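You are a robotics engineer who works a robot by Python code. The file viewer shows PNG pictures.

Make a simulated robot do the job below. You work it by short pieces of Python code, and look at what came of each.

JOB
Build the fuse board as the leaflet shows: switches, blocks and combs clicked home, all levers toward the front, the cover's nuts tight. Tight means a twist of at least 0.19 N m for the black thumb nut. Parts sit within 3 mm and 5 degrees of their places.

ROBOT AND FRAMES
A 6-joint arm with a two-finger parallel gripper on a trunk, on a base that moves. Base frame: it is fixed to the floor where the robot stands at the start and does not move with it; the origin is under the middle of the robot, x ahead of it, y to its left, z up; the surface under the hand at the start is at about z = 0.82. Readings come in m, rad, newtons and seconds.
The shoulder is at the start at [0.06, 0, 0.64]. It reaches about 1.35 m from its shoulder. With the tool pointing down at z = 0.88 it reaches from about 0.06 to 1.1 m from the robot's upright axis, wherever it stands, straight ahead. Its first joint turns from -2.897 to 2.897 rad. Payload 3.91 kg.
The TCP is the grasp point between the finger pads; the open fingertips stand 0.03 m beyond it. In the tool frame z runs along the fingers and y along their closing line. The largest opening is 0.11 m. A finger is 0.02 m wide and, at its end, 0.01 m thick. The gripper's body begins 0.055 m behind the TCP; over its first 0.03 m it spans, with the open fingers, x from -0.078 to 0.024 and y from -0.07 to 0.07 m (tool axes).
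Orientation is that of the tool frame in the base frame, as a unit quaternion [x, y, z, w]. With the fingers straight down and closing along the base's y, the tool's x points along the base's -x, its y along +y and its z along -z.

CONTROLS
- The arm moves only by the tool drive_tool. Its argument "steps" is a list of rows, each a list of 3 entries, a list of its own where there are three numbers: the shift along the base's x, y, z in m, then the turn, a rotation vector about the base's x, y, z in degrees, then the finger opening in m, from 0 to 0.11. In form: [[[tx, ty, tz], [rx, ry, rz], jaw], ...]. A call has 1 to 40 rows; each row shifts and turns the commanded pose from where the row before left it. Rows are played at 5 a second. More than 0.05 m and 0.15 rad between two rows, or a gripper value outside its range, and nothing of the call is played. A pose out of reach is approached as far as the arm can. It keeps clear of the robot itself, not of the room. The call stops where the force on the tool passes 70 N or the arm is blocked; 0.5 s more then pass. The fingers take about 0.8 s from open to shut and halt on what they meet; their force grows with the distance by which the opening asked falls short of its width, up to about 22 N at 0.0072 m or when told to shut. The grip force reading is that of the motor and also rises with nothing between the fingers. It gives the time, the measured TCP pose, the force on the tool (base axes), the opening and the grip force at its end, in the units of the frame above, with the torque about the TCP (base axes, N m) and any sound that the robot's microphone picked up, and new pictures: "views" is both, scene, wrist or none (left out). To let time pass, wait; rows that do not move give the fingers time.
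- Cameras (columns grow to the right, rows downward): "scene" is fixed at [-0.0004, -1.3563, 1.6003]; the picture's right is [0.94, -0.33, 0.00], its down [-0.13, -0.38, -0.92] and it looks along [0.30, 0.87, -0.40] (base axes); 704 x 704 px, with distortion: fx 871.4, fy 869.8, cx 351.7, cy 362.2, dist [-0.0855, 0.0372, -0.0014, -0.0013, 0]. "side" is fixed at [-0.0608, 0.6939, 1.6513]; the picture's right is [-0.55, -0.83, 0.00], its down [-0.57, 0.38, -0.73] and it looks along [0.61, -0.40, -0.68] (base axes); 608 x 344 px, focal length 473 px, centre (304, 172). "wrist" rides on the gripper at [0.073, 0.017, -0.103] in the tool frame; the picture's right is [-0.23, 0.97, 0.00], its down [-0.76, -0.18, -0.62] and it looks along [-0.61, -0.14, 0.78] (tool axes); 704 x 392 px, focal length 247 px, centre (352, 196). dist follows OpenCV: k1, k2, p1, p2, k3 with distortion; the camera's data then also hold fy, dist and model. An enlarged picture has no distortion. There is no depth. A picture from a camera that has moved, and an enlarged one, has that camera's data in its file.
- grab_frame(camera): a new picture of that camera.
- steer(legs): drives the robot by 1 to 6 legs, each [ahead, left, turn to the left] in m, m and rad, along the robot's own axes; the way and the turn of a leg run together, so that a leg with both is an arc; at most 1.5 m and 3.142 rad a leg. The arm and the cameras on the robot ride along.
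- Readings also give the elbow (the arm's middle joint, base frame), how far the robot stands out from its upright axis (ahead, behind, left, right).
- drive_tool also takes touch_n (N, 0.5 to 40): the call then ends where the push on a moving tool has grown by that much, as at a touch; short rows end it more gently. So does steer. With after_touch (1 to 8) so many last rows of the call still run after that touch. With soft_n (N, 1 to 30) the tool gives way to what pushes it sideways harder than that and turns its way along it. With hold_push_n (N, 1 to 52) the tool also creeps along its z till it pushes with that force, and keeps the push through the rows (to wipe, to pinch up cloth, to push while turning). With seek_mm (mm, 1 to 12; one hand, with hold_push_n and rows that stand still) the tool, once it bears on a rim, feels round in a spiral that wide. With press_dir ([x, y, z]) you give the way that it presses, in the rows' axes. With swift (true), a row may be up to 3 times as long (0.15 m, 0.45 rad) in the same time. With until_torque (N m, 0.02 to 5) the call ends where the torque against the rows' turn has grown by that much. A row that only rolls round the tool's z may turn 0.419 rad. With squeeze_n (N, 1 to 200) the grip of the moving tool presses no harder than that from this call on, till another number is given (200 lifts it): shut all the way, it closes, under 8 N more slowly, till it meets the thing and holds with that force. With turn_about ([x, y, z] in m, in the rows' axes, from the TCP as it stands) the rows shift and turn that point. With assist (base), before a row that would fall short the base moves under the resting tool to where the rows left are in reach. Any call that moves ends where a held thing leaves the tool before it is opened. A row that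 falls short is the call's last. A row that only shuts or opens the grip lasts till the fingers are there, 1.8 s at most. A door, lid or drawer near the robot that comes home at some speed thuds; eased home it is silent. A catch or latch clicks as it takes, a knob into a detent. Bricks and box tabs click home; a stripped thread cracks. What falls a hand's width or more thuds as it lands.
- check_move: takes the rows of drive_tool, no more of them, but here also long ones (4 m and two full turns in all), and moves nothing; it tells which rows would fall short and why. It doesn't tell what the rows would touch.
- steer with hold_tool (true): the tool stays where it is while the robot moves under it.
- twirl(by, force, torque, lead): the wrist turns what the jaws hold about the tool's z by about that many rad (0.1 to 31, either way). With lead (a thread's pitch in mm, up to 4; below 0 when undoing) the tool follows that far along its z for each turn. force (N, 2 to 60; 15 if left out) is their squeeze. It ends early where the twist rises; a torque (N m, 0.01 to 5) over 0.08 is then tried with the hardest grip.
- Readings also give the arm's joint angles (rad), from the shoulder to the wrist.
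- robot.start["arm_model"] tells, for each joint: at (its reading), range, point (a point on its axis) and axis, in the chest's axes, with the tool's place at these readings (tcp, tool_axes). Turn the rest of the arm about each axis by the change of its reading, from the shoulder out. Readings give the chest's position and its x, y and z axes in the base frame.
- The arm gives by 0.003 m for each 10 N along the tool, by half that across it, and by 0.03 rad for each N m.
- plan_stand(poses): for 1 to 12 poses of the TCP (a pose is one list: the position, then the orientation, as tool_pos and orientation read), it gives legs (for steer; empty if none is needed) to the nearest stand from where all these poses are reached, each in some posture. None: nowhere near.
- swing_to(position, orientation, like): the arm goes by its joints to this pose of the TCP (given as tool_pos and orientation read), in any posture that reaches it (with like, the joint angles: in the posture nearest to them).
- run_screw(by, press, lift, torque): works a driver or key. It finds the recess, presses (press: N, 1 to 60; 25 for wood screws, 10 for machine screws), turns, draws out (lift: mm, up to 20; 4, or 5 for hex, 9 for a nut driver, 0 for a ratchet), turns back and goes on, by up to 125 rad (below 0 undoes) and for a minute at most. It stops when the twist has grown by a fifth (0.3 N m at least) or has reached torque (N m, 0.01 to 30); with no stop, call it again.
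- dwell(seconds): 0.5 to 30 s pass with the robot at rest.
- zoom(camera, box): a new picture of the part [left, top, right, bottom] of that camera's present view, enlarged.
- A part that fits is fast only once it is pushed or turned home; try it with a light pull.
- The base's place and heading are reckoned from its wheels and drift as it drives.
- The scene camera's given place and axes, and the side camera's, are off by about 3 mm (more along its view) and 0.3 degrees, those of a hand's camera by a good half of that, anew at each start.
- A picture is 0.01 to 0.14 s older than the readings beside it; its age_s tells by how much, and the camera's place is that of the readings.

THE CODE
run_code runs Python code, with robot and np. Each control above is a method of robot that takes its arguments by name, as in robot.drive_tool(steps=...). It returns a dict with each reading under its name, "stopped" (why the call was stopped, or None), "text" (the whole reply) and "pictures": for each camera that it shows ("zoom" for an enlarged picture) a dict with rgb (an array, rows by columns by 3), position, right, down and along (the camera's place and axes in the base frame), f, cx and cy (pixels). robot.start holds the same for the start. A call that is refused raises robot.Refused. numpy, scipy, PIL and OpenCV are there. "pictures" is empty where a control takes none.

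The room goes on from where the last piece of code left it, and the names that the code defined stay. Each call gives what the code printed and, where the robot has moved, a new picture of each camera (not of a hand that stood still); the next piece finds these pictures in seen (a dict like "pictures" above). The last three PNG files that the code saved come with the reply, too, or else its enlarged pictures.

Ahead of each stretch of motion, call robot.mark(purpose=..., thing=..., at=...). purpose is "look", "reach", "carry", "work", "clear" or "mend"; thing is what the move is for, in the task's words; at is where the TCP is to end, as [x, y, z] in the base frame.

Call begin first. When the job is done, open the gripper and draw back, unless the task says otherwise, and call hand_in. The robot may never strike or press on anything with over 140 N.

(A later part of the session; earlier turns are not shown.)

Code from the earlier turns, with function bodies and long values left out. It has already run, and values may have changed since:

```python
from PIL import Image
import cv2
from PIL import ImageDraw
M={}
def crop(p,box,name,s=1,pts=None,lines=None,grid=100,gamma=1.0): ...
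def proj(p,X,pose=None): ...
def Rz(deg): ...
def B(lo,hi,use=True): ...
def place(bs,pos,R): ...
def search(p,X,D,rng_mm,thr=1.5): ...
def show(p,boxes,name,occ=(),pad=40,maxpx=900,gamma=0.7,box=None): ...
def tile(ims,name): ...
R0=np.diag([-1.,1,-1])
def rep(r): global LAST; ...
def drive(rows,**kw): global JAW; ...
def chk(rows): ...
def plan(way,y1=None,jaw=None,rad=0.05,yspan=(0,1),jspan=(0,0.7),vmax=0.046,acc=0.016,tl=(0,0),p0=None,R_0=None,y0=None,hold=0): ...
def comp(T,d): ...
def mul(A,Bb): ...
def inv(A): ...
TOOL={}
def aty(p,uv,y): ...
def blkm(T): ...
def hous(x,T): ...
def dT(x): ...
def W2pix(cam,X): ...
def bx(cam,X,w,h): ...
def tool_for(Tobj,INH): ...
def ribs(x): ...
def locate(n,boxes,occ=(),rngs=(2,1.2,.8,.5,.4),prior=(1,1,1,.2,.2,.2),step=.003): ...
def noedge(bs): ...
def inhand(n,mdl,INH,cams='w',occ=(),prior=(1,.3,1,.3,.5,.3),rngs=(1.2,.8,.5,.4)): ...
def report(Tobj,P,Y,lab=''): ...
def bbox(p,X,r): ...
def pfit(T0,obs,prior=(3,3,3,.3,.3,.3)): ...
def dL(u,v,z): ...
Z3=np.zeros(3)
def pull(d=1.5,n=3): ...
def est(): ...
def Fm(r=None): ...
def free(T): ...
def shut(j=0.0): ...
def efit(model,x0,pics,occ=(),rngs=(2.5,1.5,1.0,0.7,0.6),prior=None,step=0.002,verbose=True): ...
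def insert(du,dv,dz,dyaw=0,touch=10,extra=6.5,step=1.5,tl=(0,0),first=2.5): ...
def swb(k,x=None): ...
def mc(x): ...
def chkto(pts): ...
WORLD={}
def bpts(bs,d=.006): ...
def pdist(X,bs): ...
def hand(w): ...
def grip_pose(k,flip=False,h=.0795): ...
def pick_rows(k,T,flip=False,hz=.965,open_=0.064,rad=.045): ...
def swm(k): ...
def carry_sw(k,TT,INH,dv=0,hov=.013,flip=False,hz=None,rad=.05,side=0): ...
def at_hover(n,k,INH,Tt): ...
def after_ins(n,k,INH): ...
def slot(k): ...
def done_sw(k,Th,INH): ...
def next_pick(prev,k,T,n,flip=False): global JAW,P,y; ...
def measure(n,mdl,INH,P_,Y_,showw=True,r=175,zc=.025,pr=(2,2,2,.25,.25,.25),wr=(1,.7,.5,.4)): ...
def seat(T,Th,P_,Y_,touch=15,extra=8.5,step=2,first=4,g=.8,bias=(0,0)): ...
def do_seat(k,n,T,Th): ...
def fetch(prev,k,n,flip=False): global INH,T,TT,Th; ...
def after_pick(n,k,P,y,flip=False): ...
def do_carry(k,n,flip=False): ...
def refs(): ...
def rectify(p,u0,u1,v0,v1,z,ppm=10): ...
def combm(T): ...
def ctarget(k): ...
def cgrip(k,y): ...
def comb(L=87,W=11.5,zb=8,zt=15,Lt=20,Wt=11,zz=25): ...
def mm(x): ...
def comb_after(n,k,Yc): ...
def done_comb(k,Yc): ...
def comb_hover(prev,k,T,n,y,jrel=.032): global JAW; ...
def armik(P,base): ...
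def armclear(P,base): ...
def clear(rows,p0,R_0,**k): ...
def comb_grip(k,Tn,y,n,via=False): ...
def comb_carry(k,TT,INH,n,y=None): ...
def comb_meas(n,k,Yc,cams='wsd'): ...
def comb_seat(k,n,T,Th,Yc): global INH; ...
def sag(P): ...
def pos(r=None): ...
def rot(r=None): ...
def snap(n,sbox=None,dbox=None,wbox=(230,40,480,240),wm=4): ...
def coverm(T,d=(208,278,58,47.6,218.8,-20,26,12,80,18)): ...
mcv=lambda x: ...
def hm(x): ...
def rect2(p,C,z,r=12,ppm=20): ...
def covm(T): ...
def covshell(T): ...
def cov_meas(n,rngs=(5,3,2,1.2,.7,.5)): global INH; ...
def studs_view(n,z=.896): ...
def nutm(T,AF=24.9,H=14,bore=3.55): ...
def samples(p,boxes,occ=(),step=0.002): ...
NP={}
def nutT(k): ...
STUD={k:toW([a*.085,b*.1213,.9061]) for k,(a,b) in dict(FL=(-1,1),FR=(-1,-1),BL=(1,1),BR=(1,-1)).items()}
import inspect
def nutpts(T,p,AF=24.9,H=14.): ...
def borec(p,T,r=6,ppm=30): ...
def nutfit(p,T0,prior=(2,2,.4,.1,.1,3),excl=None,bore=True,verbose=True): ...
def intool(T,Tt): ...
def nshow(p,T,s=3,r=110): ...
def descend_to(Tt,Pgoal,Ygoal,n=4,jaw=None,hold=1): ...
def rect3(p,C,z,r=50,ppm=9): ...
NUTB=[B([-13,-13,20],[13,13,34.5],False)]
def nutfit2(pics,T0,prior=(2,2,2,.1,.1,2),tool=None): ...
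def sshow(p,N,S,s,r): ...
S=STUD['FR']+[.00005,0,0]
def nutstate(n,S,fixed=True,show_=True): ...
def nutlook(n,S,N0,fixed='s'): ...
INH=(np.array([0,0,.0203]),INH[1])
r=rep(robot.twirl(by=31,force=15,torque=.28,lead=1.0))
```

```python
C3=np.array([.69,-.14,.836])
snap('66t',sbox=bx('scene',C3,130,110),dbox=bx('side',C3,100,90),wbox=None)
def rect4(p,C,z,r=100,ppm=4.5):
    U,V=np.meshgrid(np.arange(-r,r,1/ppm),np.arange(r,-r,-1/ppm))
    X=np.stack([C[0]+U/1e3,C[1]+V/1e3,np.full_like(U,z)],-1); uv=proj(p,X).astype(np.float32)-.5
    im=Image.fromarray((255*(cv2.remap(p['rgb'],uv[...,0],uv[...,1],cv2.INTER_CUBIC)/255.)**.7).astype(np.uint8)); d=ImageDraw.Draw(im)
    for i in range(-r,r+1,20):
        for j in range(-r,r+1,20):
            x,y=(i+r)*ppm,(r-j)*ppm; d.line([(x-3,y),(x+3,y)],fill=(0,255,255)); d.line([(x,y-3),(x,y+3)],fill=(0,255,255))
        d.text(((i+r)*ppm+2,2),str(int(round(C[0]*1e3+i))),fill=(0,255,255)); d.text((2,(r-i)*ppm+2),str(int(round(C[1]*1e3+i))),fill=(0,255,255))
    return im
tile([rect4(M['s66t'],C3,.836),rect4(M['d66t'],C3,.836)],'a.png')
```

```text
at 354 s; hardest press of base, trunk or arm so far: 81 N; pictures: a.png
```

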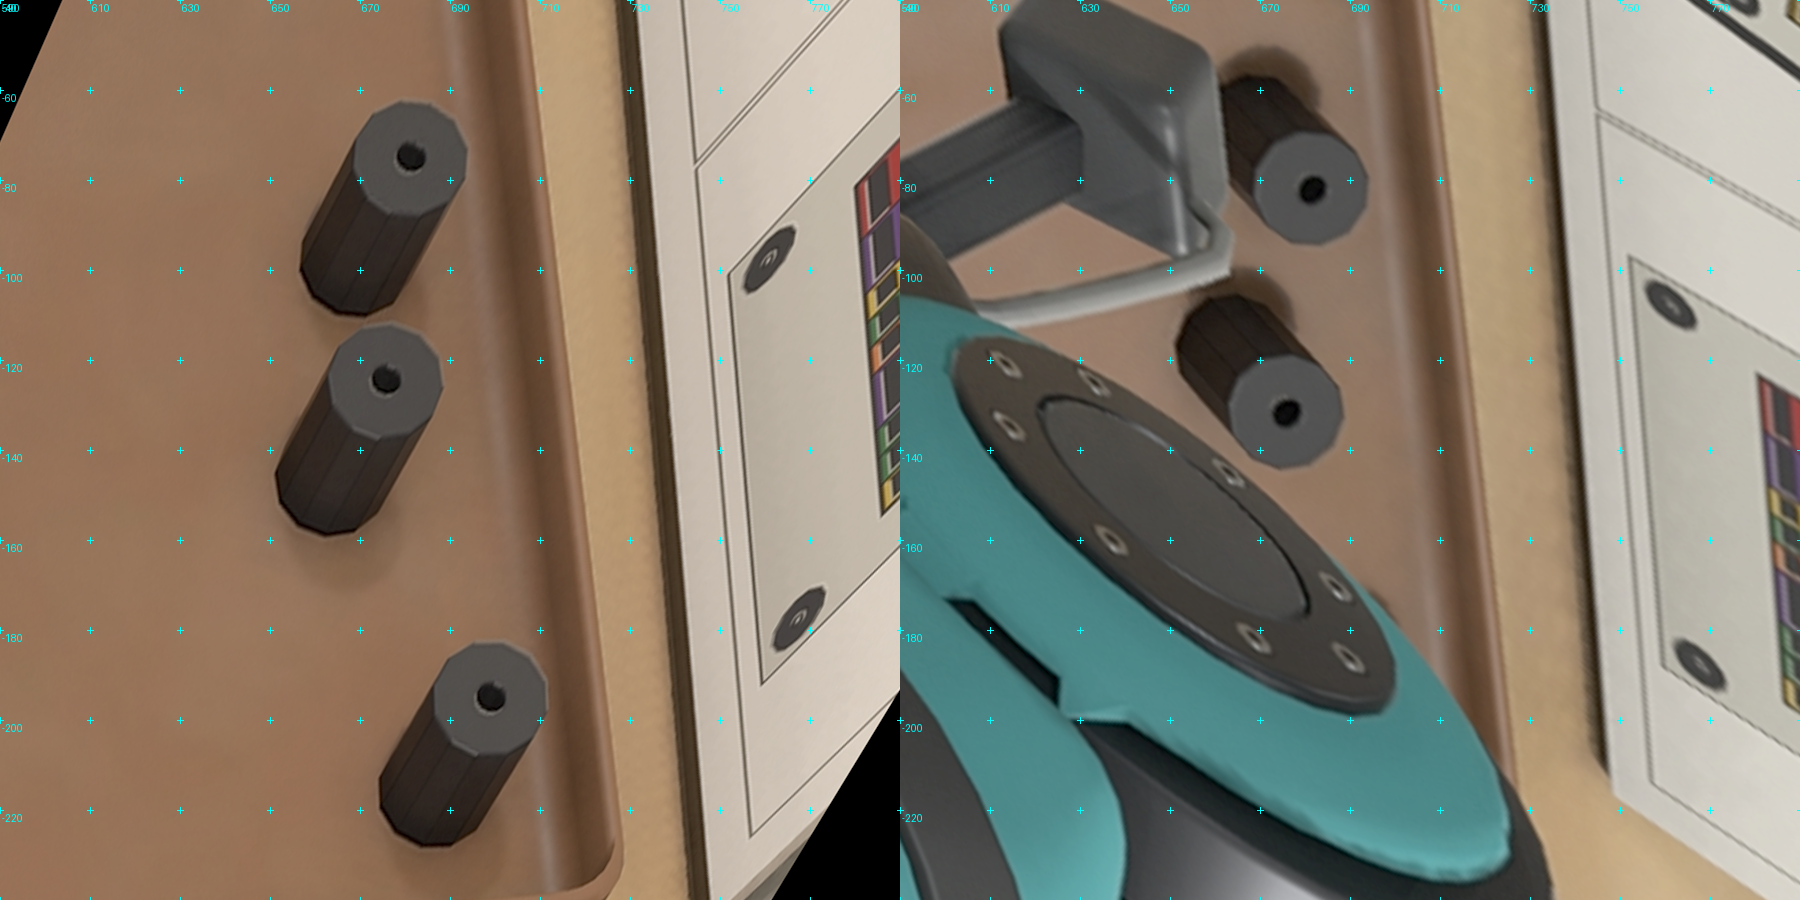

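```python
WORLD['rim']=place([B([-2,-100,825],[4,280,836.5],False),B([-350,-103,825],[4,-97,836.5],False)],np.array([.714,-.140,0]),6.3)
WORLD['nFR']=place([B([-13,-13,896],[13,13,910],False)],np.r_[STUD['FR'][:2],0],0.)
def nutreach(k,Y,run=False,jaw=.040,zt=.975,yspan=(.12,.85)):
    Tn=nutT(k); P=np.array([Tn[0][0],Tn[0][1],.880]); p=pos()
    way=[np.array([p[0],p[1],zt]),np.array([P[0],P[1],zt-.02]),P-(sag(P)-sag(p))*0]
    rows=plan(way,Y,jaw,rad=[.02,.05],yspan=yspan,jspan=(.15,.7),hold=1)
    out=clear(rows,p,rot(),thr=.03)
    print('grasp pose'); clear([[[0,0,-.021],Z3,.034]],P,Rz(Y)@R0,j0=jaw,thr=.04)
    return rows,Tn
Y=NP['n1'][2]-150
rows,Tn=nutreach('n1',Y); chk(rows)
```

```text
clearance {'base': (-1.7, 0), 'br2': (29.9, 0), 'cover': (8.2, 0), 'nFR': (-5.7, 0), 'n1': (13.3, 12), 'n2': (13.7, 12), 'rim': (14.7, 13), 'leaflet': (28.4, 12)} of 14
arm {'table': 114, 'grey': 228, 'base': 165, 'cover': 166}
grasp pose
clearance {'leaflet': (18.0, 0), 'n1': (4.5, 0), 'n2': (9.6, 0), 'rim': (6.4, 0)} of 1
arm {'table': 112, 'grey': 228, 'base': 174, 'cover': 164}
every row is in reach
at 354 s; hardest press of base, trunk or arm so far: 81 N; pictures: scene, wrist, side
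```

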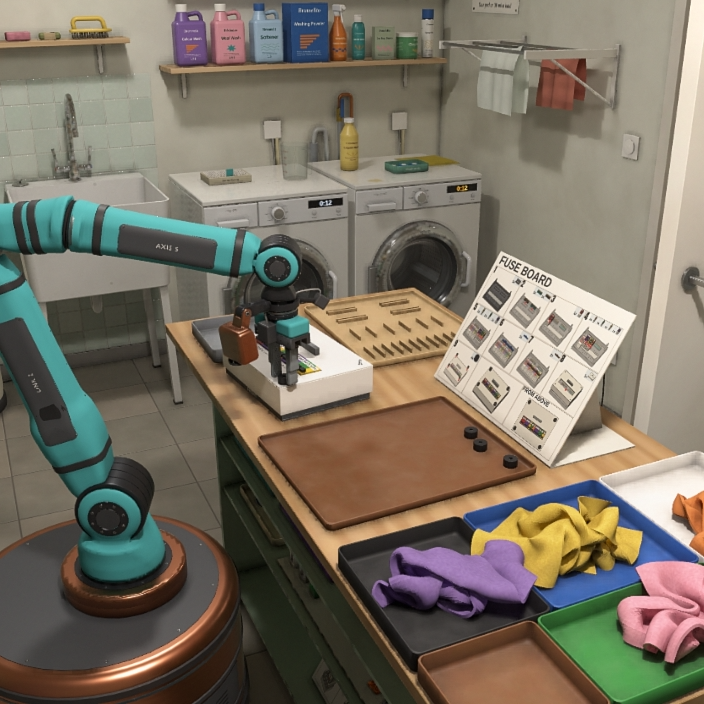

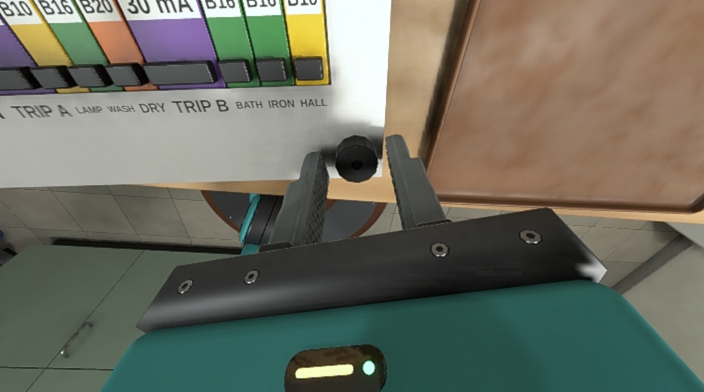

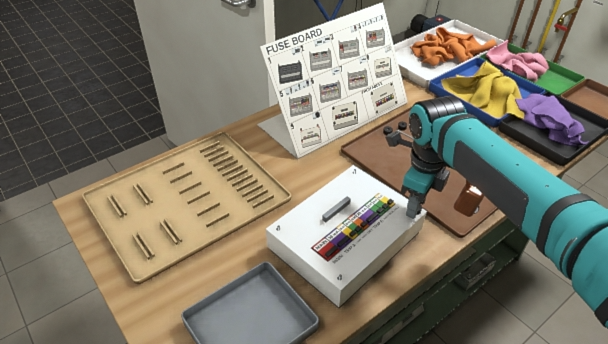

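```python
JAW=.0375
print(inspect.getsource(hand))
snap('66h',sbox=bx('scene',pos()+[0,0,.07],170,170),dbox=bx('side',pos()+[0,0,.07],150,150),wbox=None)
hb=place(hand(.0375),*TOOL['66'])
for c in 'sd': M[c+'66h']['occ']=[]
ims=[show(M[c+'66h'],hb,None,maxpx=800,box=[0,0,M[c+'66h']['rgb'].shape[1],M[c+'66h']['rgb'].shape[0]]) for c in 'sd']; tile(ims,'a.png')
snap('66l',sbox=[420,230,660,480],dbox=[240,0,440,170],wbox=None)
for c in 'sd': M[c+'66l']['occ']=[]
ims=[show(M[c+'66l'],WORLD['leaflet']+WORLD['rim'],None,maxpx=800,box=[0,0,M[c+'66l']['rgb'].shape[1],M[c+'66l']['rgb'].shape[0]]) for c in 'sd']; tile(ims,'b.png')
```

```text
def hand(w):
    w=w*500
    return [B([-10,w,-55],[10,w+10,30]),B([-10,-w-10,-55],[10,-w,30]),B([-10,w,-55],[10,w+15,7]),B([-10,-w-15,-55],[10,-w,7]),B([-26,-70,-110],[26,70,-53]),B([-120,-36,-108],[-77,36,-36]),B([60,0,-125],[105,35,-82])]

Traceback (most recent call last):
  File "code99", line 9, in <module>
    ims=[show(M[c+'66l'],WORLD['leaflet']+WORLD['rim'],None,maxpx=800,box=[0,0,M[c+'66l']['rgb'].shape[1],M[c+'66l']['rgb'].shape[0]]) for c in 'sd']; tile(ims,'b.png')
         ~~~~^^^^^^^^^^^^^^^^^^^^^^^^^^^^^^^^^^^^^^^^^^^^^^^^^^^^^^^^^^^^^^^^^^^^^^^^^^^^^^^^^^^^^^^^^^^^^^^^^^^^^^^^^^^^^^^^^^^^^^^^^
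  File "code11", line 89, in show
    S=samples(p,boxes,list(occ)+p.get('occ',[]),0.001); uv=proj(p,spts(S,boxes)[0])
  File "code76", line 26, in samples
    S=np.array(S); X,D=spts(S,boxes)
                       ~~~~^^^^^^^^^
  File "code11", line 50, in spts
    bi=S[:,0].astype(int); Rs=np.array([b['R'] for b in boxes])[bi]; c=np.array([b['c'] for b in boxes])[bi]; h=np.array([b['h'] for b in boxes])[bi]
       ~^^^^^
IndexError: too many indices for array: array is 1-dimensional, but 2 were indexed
at 354 s; hardest press of base, trunk or arm so far: 81 N; pictures: a.png
```

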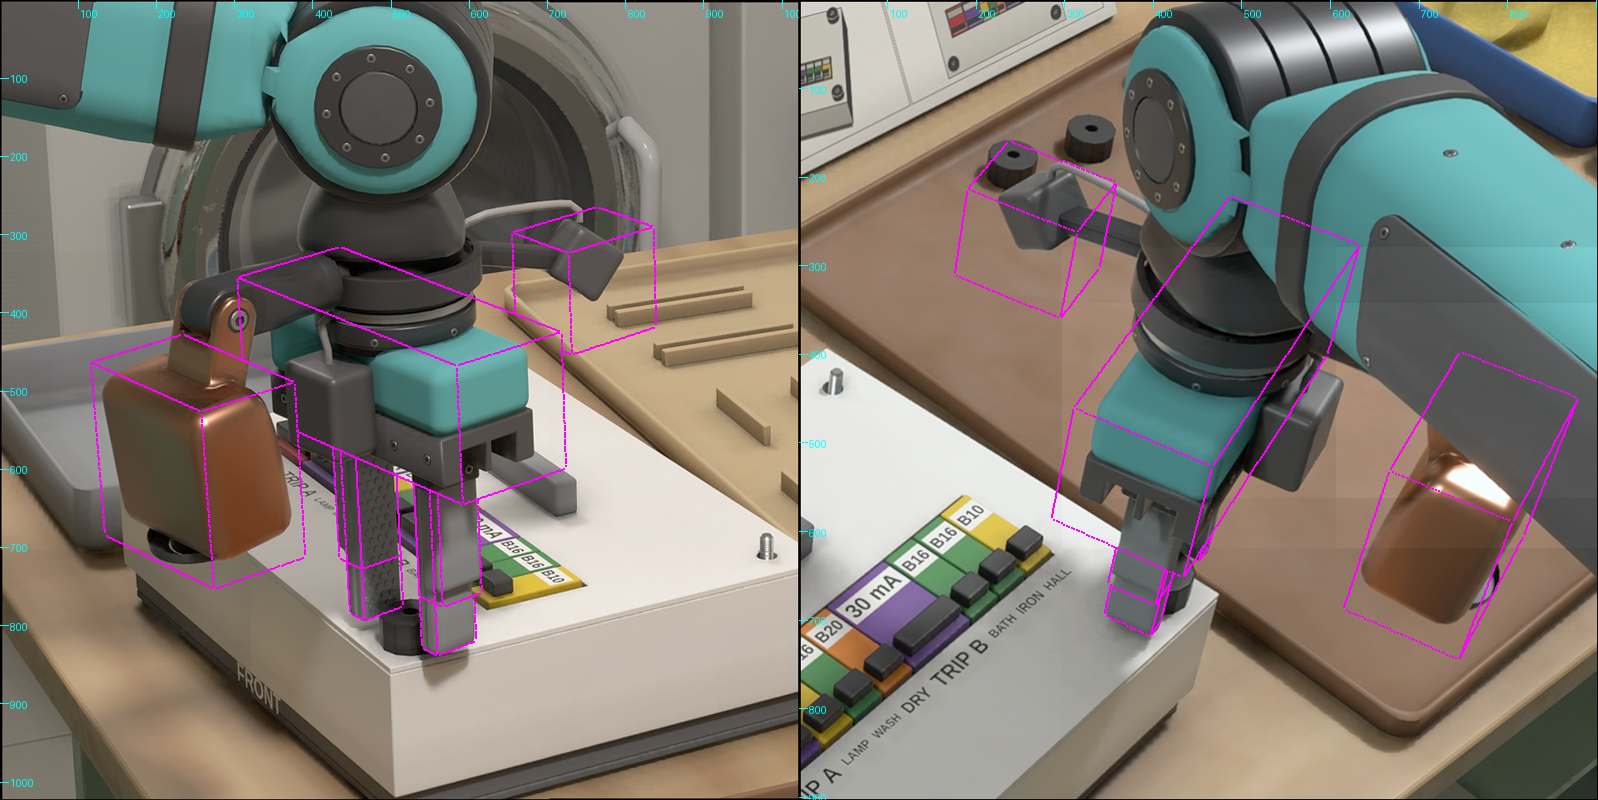

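```python
def wire(bs):
    L=[]
    for b in bs:
        cs=[b['c']+b['R']@(b['h']*np.array([i,j,k])) for i in(-1,1) for j in(-1,1) for k in(-1,1)]
        L+=[(cs[a],cs[c]) for a in range(8) for c in range(a+1,8) if bin(a^c).count('1')==1]
    return L
ims=[]
for c in 'sd':
    p=M[c+'66l']; H,W=p['rgb'].shape[:2]
    ims.append(crop(p,[0,0,W,H],None,800/max(W,H),lines=[[proj(p,a),proj(p,b)] for a,b in wire(WORLD['leaflet']+WORLD['rim'])]))
tile(ims,'b.png')
rows,Tn=nutreach('n1',Y)
```

```text
clearance {'base': (8.0, 0), 'br2': (29.7, 0), 'cover': (7.9, 0), 'nFR': (-0.3, 0), 'n1': (13.3, 12), 'n2': (13.7, 12), 'rim': (14.7, 13), 'leaflet': (28.4, 12)} of 14
arm {'table': 114, 'grey': 228, 'base': 165, 'cover': 166}
grasp pose
clearance {'leaflet': (18.0, 0), 'n1': (4.5, 0), 'n2': (9.6, 0), 'rim': (6.4, 0)} of 1
arm {'table': 112, 'grey': 228, 'base': 174, 'cover': 164}
at 354 s; hardest press of base, trunk or arm so far: 81 N; pictures: b.png
```

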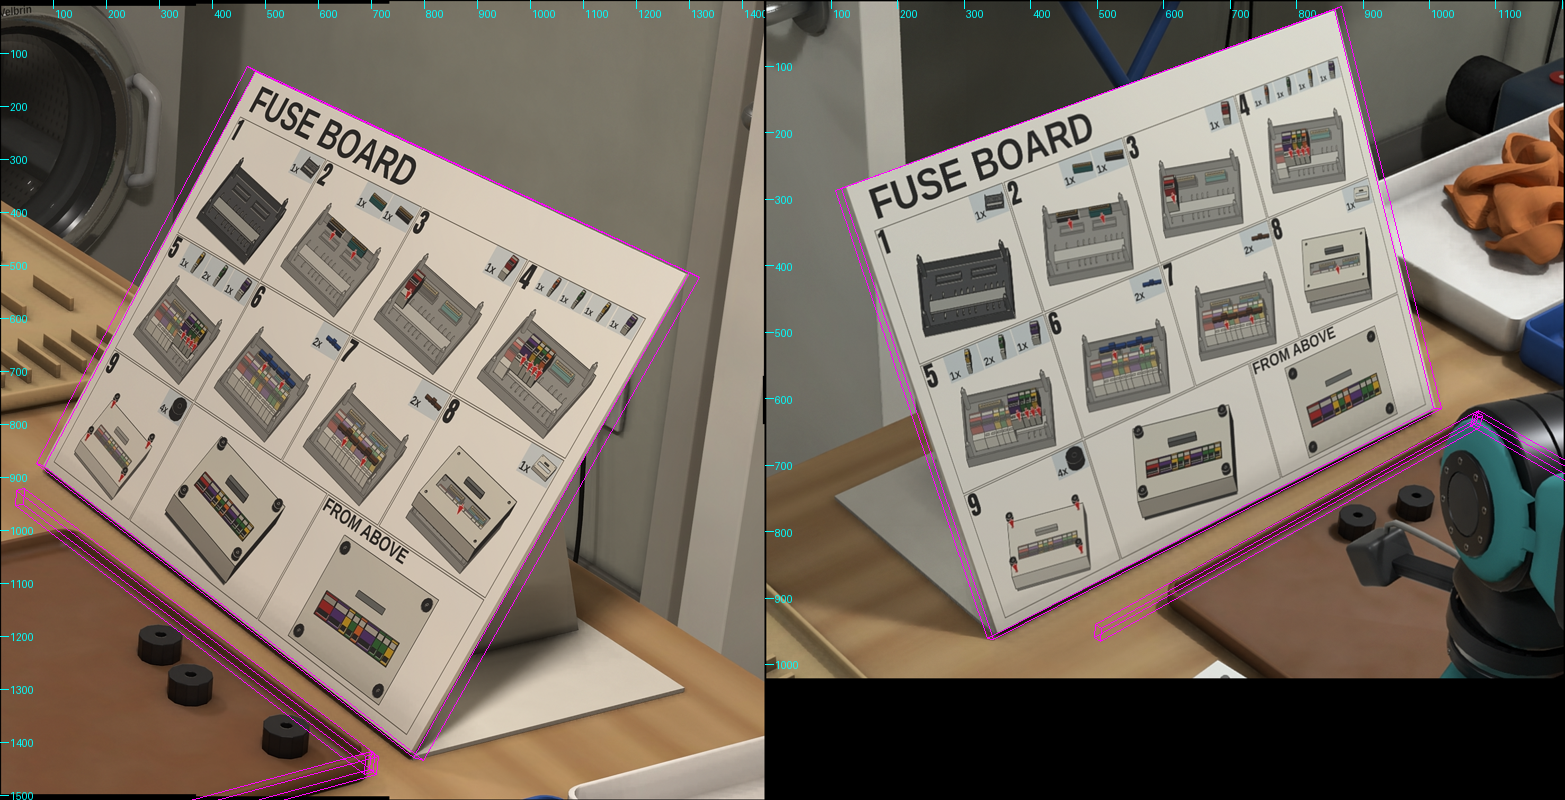

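```python
def nutbox(Sxy,z0=896): return place(sum([place([B([-12.5,-3.4,z0],[12.5,3.4,z0+14],False)],Z3,30.*i) for i in range(6)],[]),np.r_[Sxy[:2],0],0.)
WORLD['nFR']=nutbox(STUD['FR'])
rows,Tn=nutreach('n1',Y)
robot.mark(purpose='reach',thing='black thumb nut',at=[float(Tn[0][0]),float(Tn[0][1]),.859])
drive(rows)
def nuthover(n,Tn):
    snap(n,wbox=(290,100,420,230),wm=6); n=str(n)
    Tf=nutfit(M['w'+n],Tn,prior=(3,3,1,.1,.1,3)); print(Tf[0]*1e3,intool(Tf,TOOL[n]))
    nshow(M['w'+n],Tf,s=2,r=200).save('a.png'); return Tf
Tf=nuthover(67,Tn)
snap('67f',sbox=bx('scene',STUD['FR'],60,60),dbox=bx('side',STUD['FR'],50,50),wbox=None)
def seated(n,k,cams='sd'):
    S=STUD[k]; best=None
    for a in (0,10,20):
        N0=(np.array([S[0],S[1],.910]),Rz(a)); Nf=nutfit2([M[c+n] for c in cams],N0,prior=(1,1,2,.1,.1,10))
        e=0
        for c in cams:
            L,D=nutpts(Nf,M[c+n]); q,nn,ok,sc=search(M[c+n],Nf[0]+L@Nf[1].T,D@Nf[1].T,.5); e+=np.mean(np.minimum(np.abs(((proj(M[c+n],Nf[0]+L@Nf[1].T)-q)*nn).sum(1)),1.5))
        if best is None or e<best[0]: best=(e,Nf)
    Nf=best[1]; print(k,'nut bottom over cover',np.round((Nf[0]-[S[0],S[1],.910])*1e3,2),'e',round(best[0],2)); return Nf
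Ns=seated('67f','FR'); tile([sshow(M[c+'67f'],Ns,STUD['FR'],5,70) for c in 'sd'],'b.png')
```

```text
clearance {'base': (8.0, 0), 'br2': (29.7, 0), 'cover': (7.9, 0), 'nFR': (3.9, 0), 'n1': (13.3, 12), 'n2': (13.7, 12), 'rim': (14.7, 13), 'leaflet': (28.4, 12)} of 14
arm {'table': 114, 'grey': 228, 'base': 165, 'cover': 166}
grasp pose
clearance {'leaflet': (18.0, 0), 'n1': (4.5, 0), 'n2': (9.6, 0), 'rim': (6.4, 0)} of 1
arm {'table': 112, 'grey': 228, 'base': 174, 'cover': 164}
t=357.8 pos [679.2232 -81.5818 880.7   ] yaw -153.43 tilt [ 0.3  -0.28] F [0.0, -0.4, -0.4] M [-0.01, 0.0, -0.03] w 0.0405 ff 0.1 stop None ["joints allow a turn about the tool's z of: [0.698, -5.236]", 'hardest press of base, trunk or arm so far: 81 N', 'stops so far: 1']
nutfit [ 0.33 -0.47  0.97  0.01 -0.01 -1.49] n 42 med px 0.37 bore (array([-0.53, -0.44]), np.float64(3.26))
[679.8076 -79.3663 839.9744] (array([ 0.73, -2.74, 40.89]), np.float64(1.27))
nutfit2 [-0.46 -0.09  0.29  0.01 -0.    0.94] [42, 42] med 0.34616295844083067
nutfit2 [-0.46  0.03  0.26  0.01 -0.01 -5.96] [42, 42] med 0.45478501155815854
nutfit2 [-0.47  0.06  0.29  0.01 -0.01  7.54] [42, 42] med 0.4627218955307735
FR nut bottom over cover [-0.46 -0.09  0.29] e 0.73
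at 358 s; hardest press of base, trunk or arm so far: 81 N; pictures: scene, wrist, side, a.png, b.png
```

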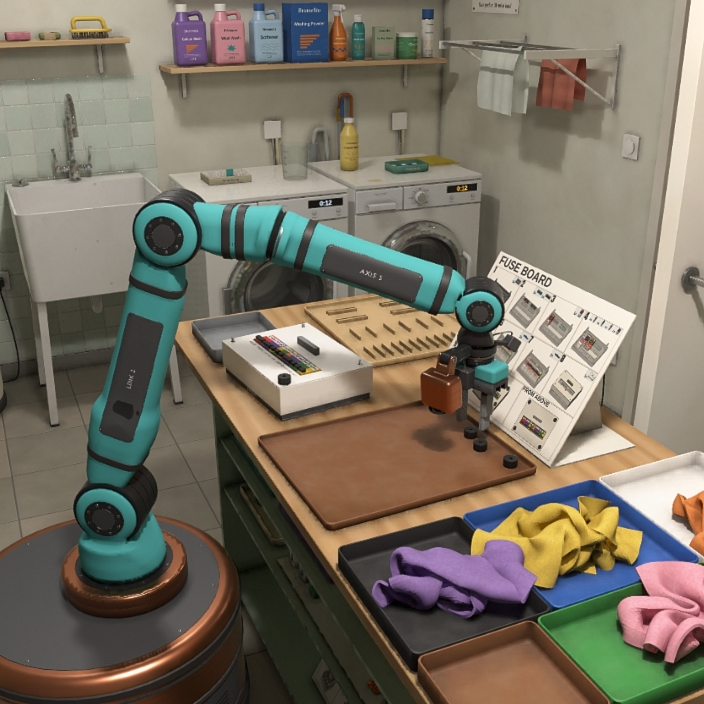

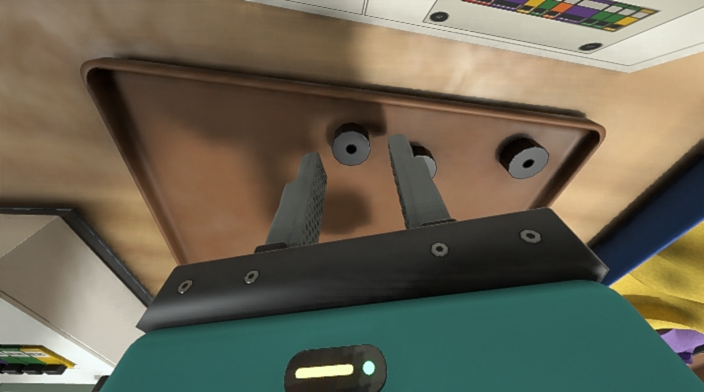

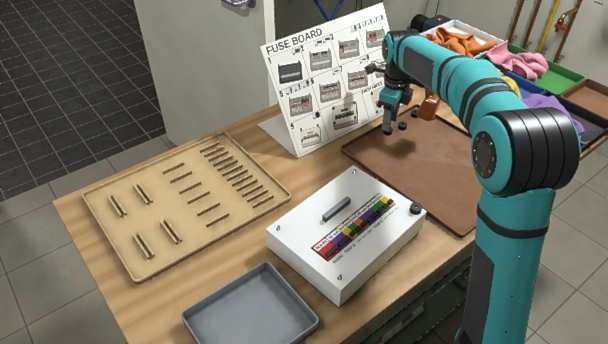

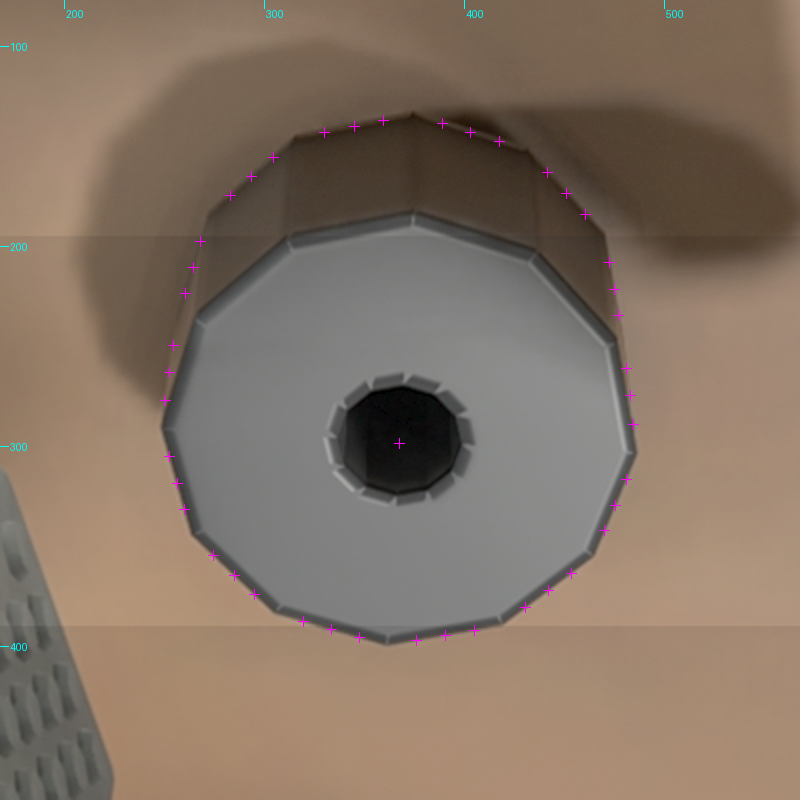

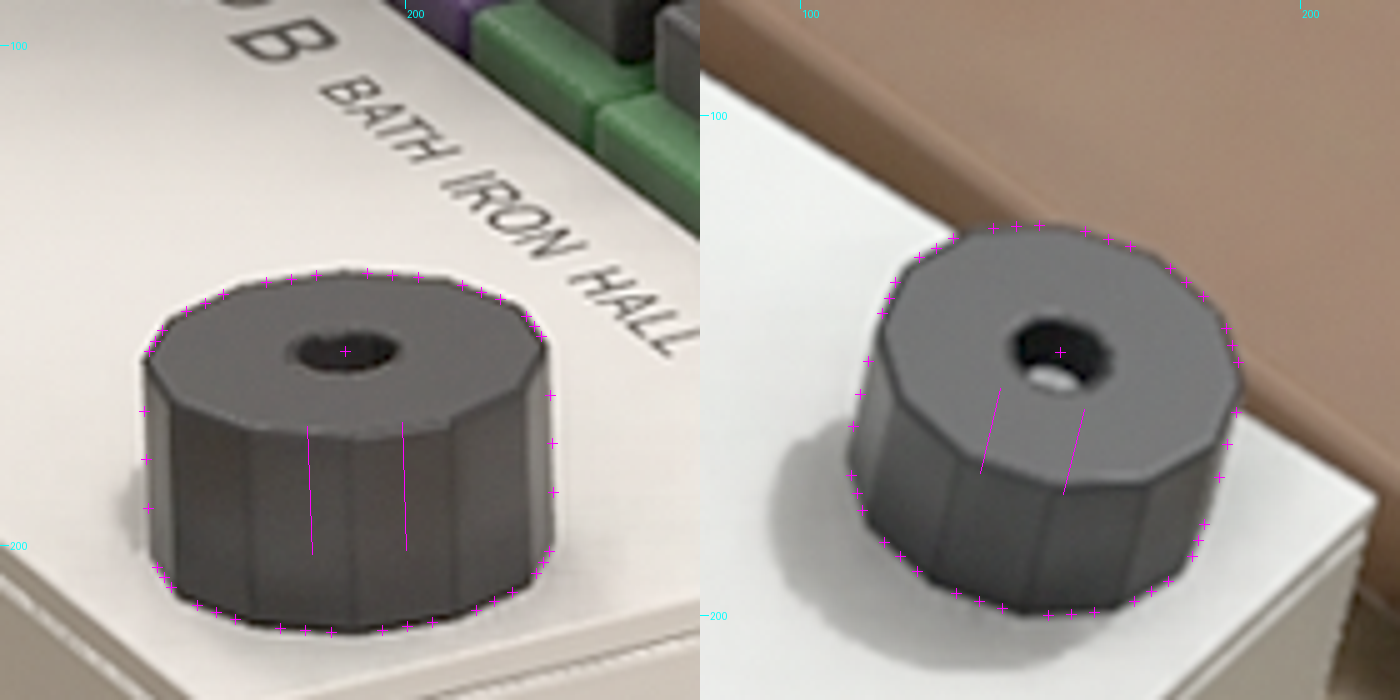

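```python
def nutgrab(n,m,Tf,Y,jaw=.034):
    Tt=TOOL[str(n)]; Nw=Tf[0]+Tt[1]@np.array([-.0003,0,.0006])
    a=np.degrees(np.arctan2(Tf[1][1,0],Tf[1][0,0])); Yg=Y+((a-Y+15)%30-15); print('yaw',Yg)
    rows=descend_to(Tt,Nw+[0,0,.0198],Yg,jaw=jaw,hold=0)
    r=drive(rows,touch_n=4)
    snap(m,wbox=(290,110,420,230),wm=6); m=str(m)
    T2=nutfit(M['w'+m],Tf,prior=(3,3,1,.1,.1,3)); it=intool(T2,TOOL[m]); print(it)
    if r['stopped'] is None and abs(r['force'][2])<2.5 and abs(it[0][0])<1.0 and abs(it[0][1])<1.8 and it[0][2]<22:
        drive(shut(0.)); m+='g'
        snap(m,wbox=(290,110,420,230),wm=6)
        T2=nutfit(M['w'+m],T2,prior=(2,2,1,.5,.5,3)); print('gripped',intool(T2,TOOL[m]))
    nshow(M['w'+m],T2,s=2,r=200).save('a.png')
    return T2,mul(inv(TOOL[m]),T2)
T2,INH=nutgrab(67,68,Tf,Y)
```

```text
yaw -154.75993545134799
move [ -0.6291   2.7984 -21.6847] [-0.2161  0.288  -1.2715]
t=359.3 pos [678.1358 -77.9779 858.9   ] yaw -154.60 tilt [-0.11 -0.02] F [-0.8, -0.3, -0.5] M [0.05, 0.01, 0.0] w 0.0344 ff 0.0 stop None ["joints allow a turn about the tool's z of: [0.698, -5.236]", 'hardest press of base, trunk or arm so far: 81 N', 'stops so far: 1']
nutfit [ 0.92  1.    0.68  0.01 -0.01 -0.46] n 41 med px 0.29 bore (array([-0.47, -0.95]), np.float64(3.24))
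(array([ 2.01,  0.82, 18.57]), np.float64(0.63))
at 359 s; hardest press of base, trunk or arm so far: 81 N; pictures: scene, wrist, side, a.png
```

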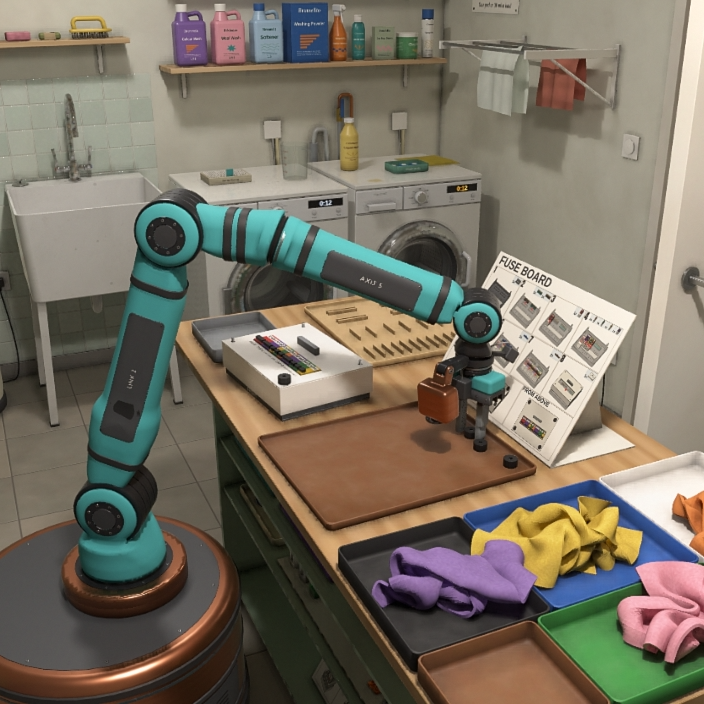

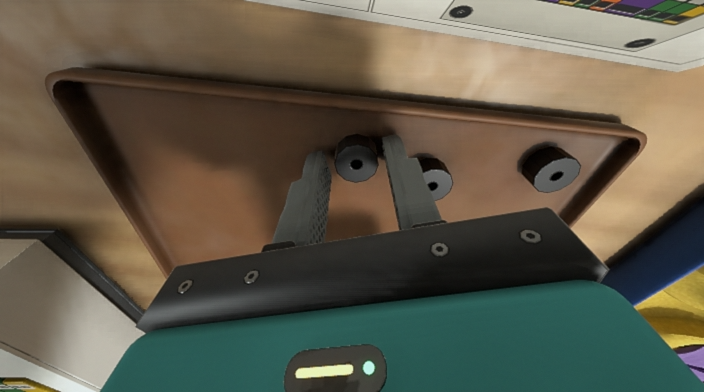

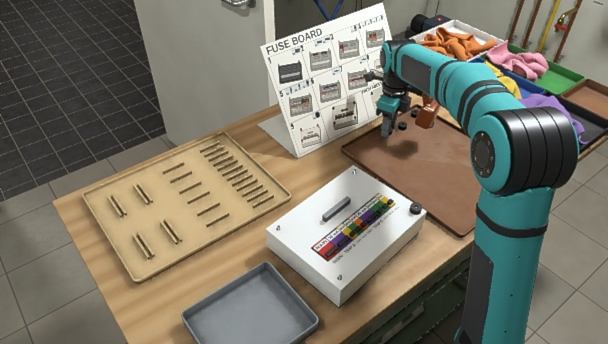

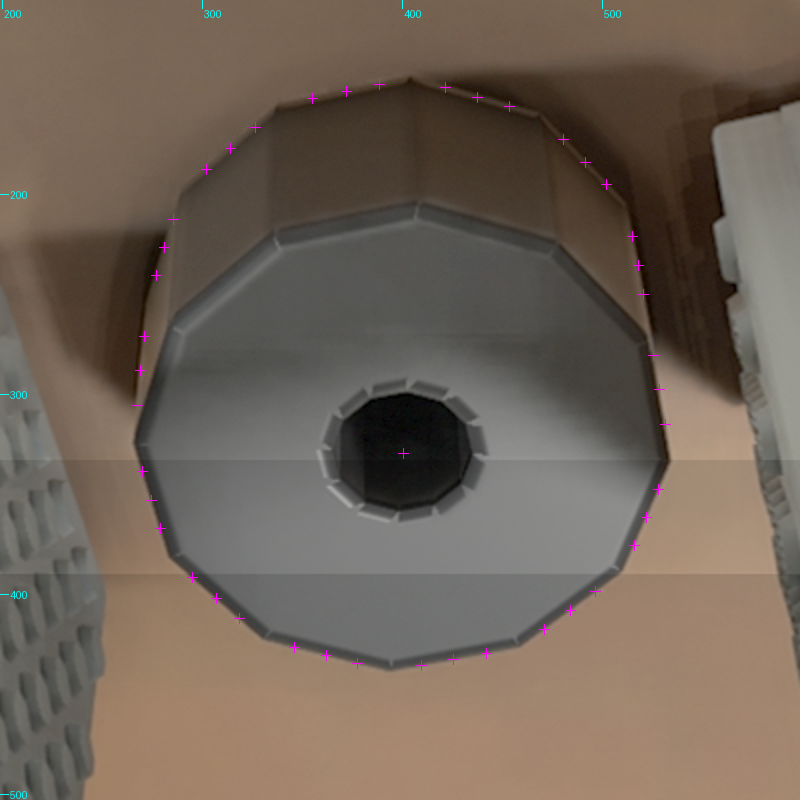

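```python
nutpts.__defaults__=(25.07,14.)
T2=nutfit(M['w68'],T2,prior=(3,3,1,.1,.1,3)); it=intool(T2,TOOL['68']); print(it)
d=TOOL['68'][1]@np.array([it[0][0]*.9,it[0][1]*.7,0])*1e-3; d[2]=0.0003
drive([[d,Z3,.034],[Z3,Z3,0.]])
snap('68g',wbox=(290,110,420,230),wm=6)
T2=nutfit(M['w68g'],T2,prior=(2,2,1,.5,.5,3)); print('gripped',intool(T2,TOOL['68g'])); INH=mul(inv(TOOL['68g']),T2)
nshow(M['w68g'],T2,s=2,r=200).save('a.png')
```

```text
nutfit [-0.33 -0.11 -0.58  0.01 -0.01 -0.24] n 41 med px 0.31 bore (array([-0.54, -1.07]), np.float64(3.25))
(array([ 1.68,  0.75, 19.15]), np.float64(0.87))
t=360.1 pos [679.7386 -77.1835 859.8   ] yaw -154.60 tilt [-0.14  0.09] F [-0.2, 0.4, -0.2] M [0.01, 0.02, -0.04] w 0.0251 ff 21.7 stop None ["joints allow a turn about the tool's z of: [0.698, -5.236]", 'hardest press of base, trunk or arm so far: 81 N', 'stops so far: 1']
nutfit [ 0.94  0.47  0.32  0.08 -0.25  1.42] n 42 med px 0.49 bore (array([-1.23, -0.4 ]), np.float64(3.25))
gripped (array([ 0.62,  0.03, 19.54]), np.float64(-0.59))
at 360 s; hardest press of base, trunk or arm so far: 81 N; pictures: scene, wrist, side, a.png
```

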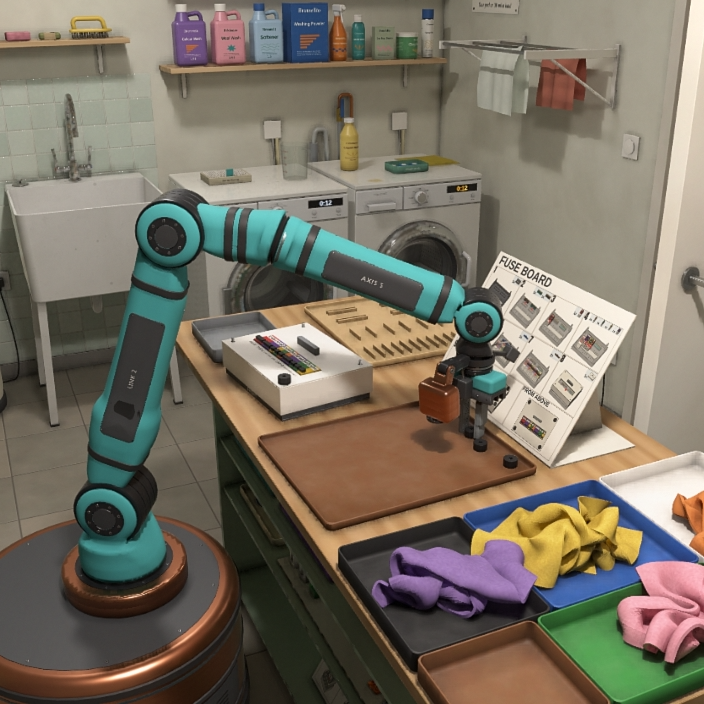

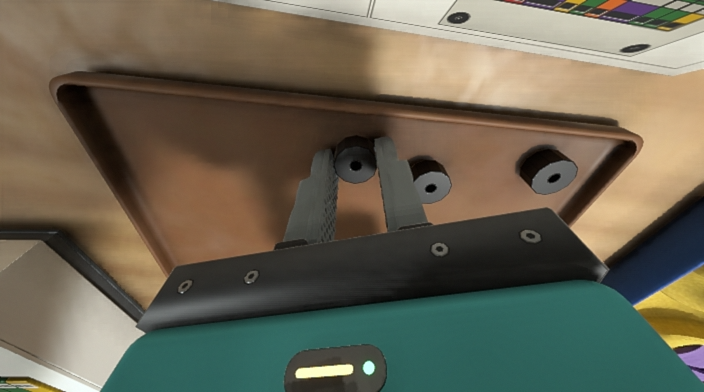

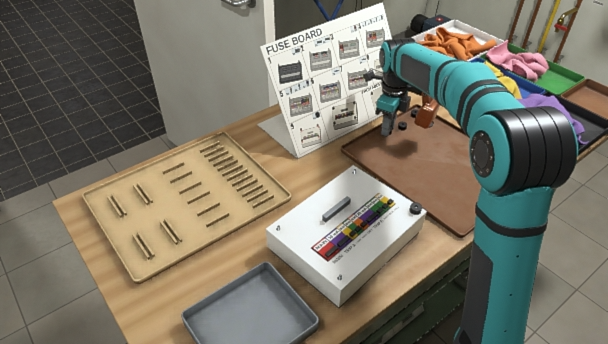

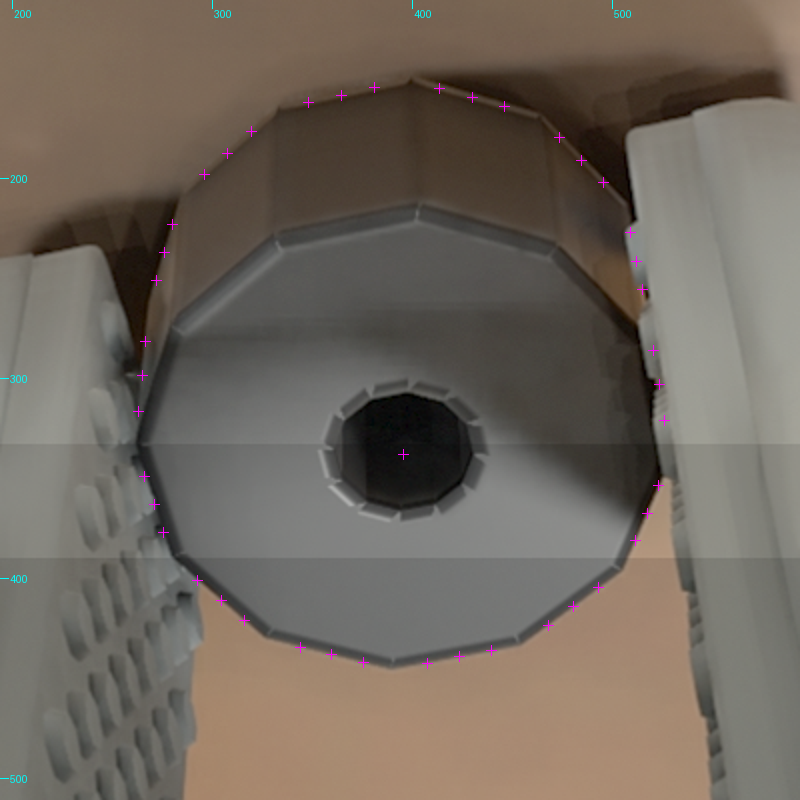

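```python
WORLD.pop('n1')
def nutcarry(k,Y,n,zt=.968,yspan=(.15,.92),off=(-.3,-.6,-.5),via=None,run=True):
    S=STUD[k]+[-.0002,0,0]; PH=S+[0,0,.004+.014]-Rz(Y)@R0@INH[0]
    p=pos(); way=[np.array([p[0],p[1],zt])]+([np.array(via)] if via is not None else [])+[np.array([PH[0],PH[1],zt]),PH-np.array(off)*1e-3]
    rows=plan(way,Y,0.,rad=[.05]+([.08] if via is not None else [])+[.02],yspan=yspan,hold=1)
    tot=sum(r[1][2] for r in rows); print('turn',tot,len(rows))
    out=clear(rows,p,rot(),held=NUTB,thr=.03,j0=.025)
    return S,rows,out
S,rows,out=nutcarry('BR',39.,69); chk(rows)
```

```text
turn 193.59549521758728 30
clearance {'leaflet': (19.1, 0), 'n2': (17.8, 0), 'rim': (8.7, 0), 'base': (3.6, 28), 'cover': (13.7, 29)} of 30
arm {'table': 113, 'grey': 228, 'base': 170, 'cover': 165}
every row is in reach
at 360 s; hardest press of base, trunk or arm so far: 81 N; pictures: scene, wrist, side
```

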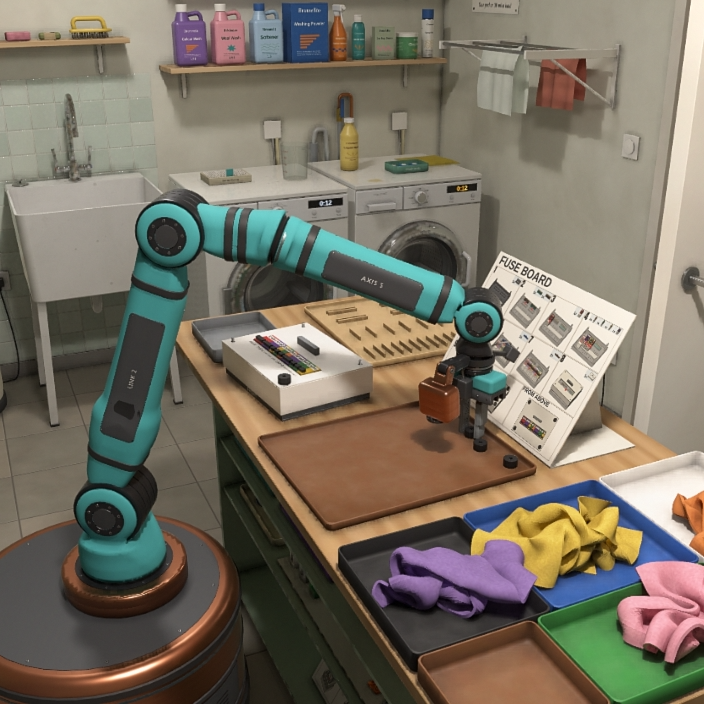

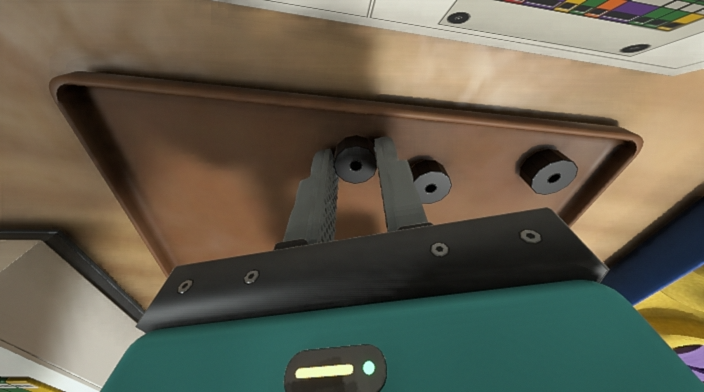

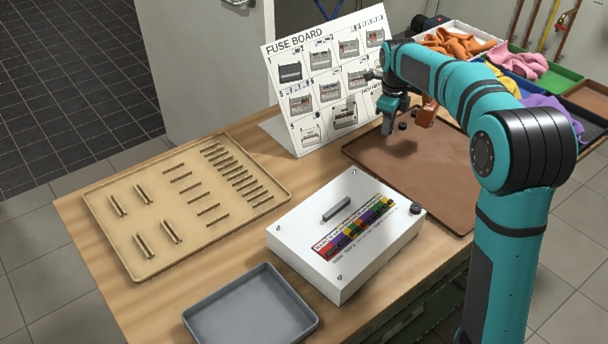

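```python
robot.mark(purpose='carry',thing='black thumb nut',at=[float(S[0]),float(S[1]),.934])
drive(rows)
snap(69,sbox=bx('scene',S,60,60),dbox=bx('side',S,50,50),wbox=(180,20,530,240))
T,N,N2=nutstate(69,S)
show(M['w69'],WORLD['cover'],'b.png',maxpx=900,box=[0,0,1400,880])
```

```text
t=367.0 pos [544.4376 151.5928 944.2   ] yaw 38.90 tilt [-0.11 -0.04] F [0.0, -0.7, -0.2] M [-0.01, 0.02, 0.0] w 0.0251 ff 22.0 stop None ["joints allow a turn about the tool's z of: [3.84, -2.094]", 'hardest press of base, trunk or arm so far: 81 N', 'stops so far: 1']
fit [ 0.05  0.82 -0.55  0.2   0.13  0.04] n 90 med 0.47
tool [543.5445 151.731  944.7759] minus read [-0.8931  0.1382  0.5759] [-0.1879 -0.0739 -0.0312]
wrist: nut bottom - stud [0.28 1.21 5.14] axis [0.17 0.64]
nutfit2 [-0.13  0.56 -0.94 -0.01  0.01 -0.57] [16, 9] med 0.4978401264105162
fixed: nut bottom - stud [0.5  0.67 4.21]
at 367 s; hardest press of base, trunk or arm so far: 81 N; pictures: scene, wrist, side, a.png, b.png
```

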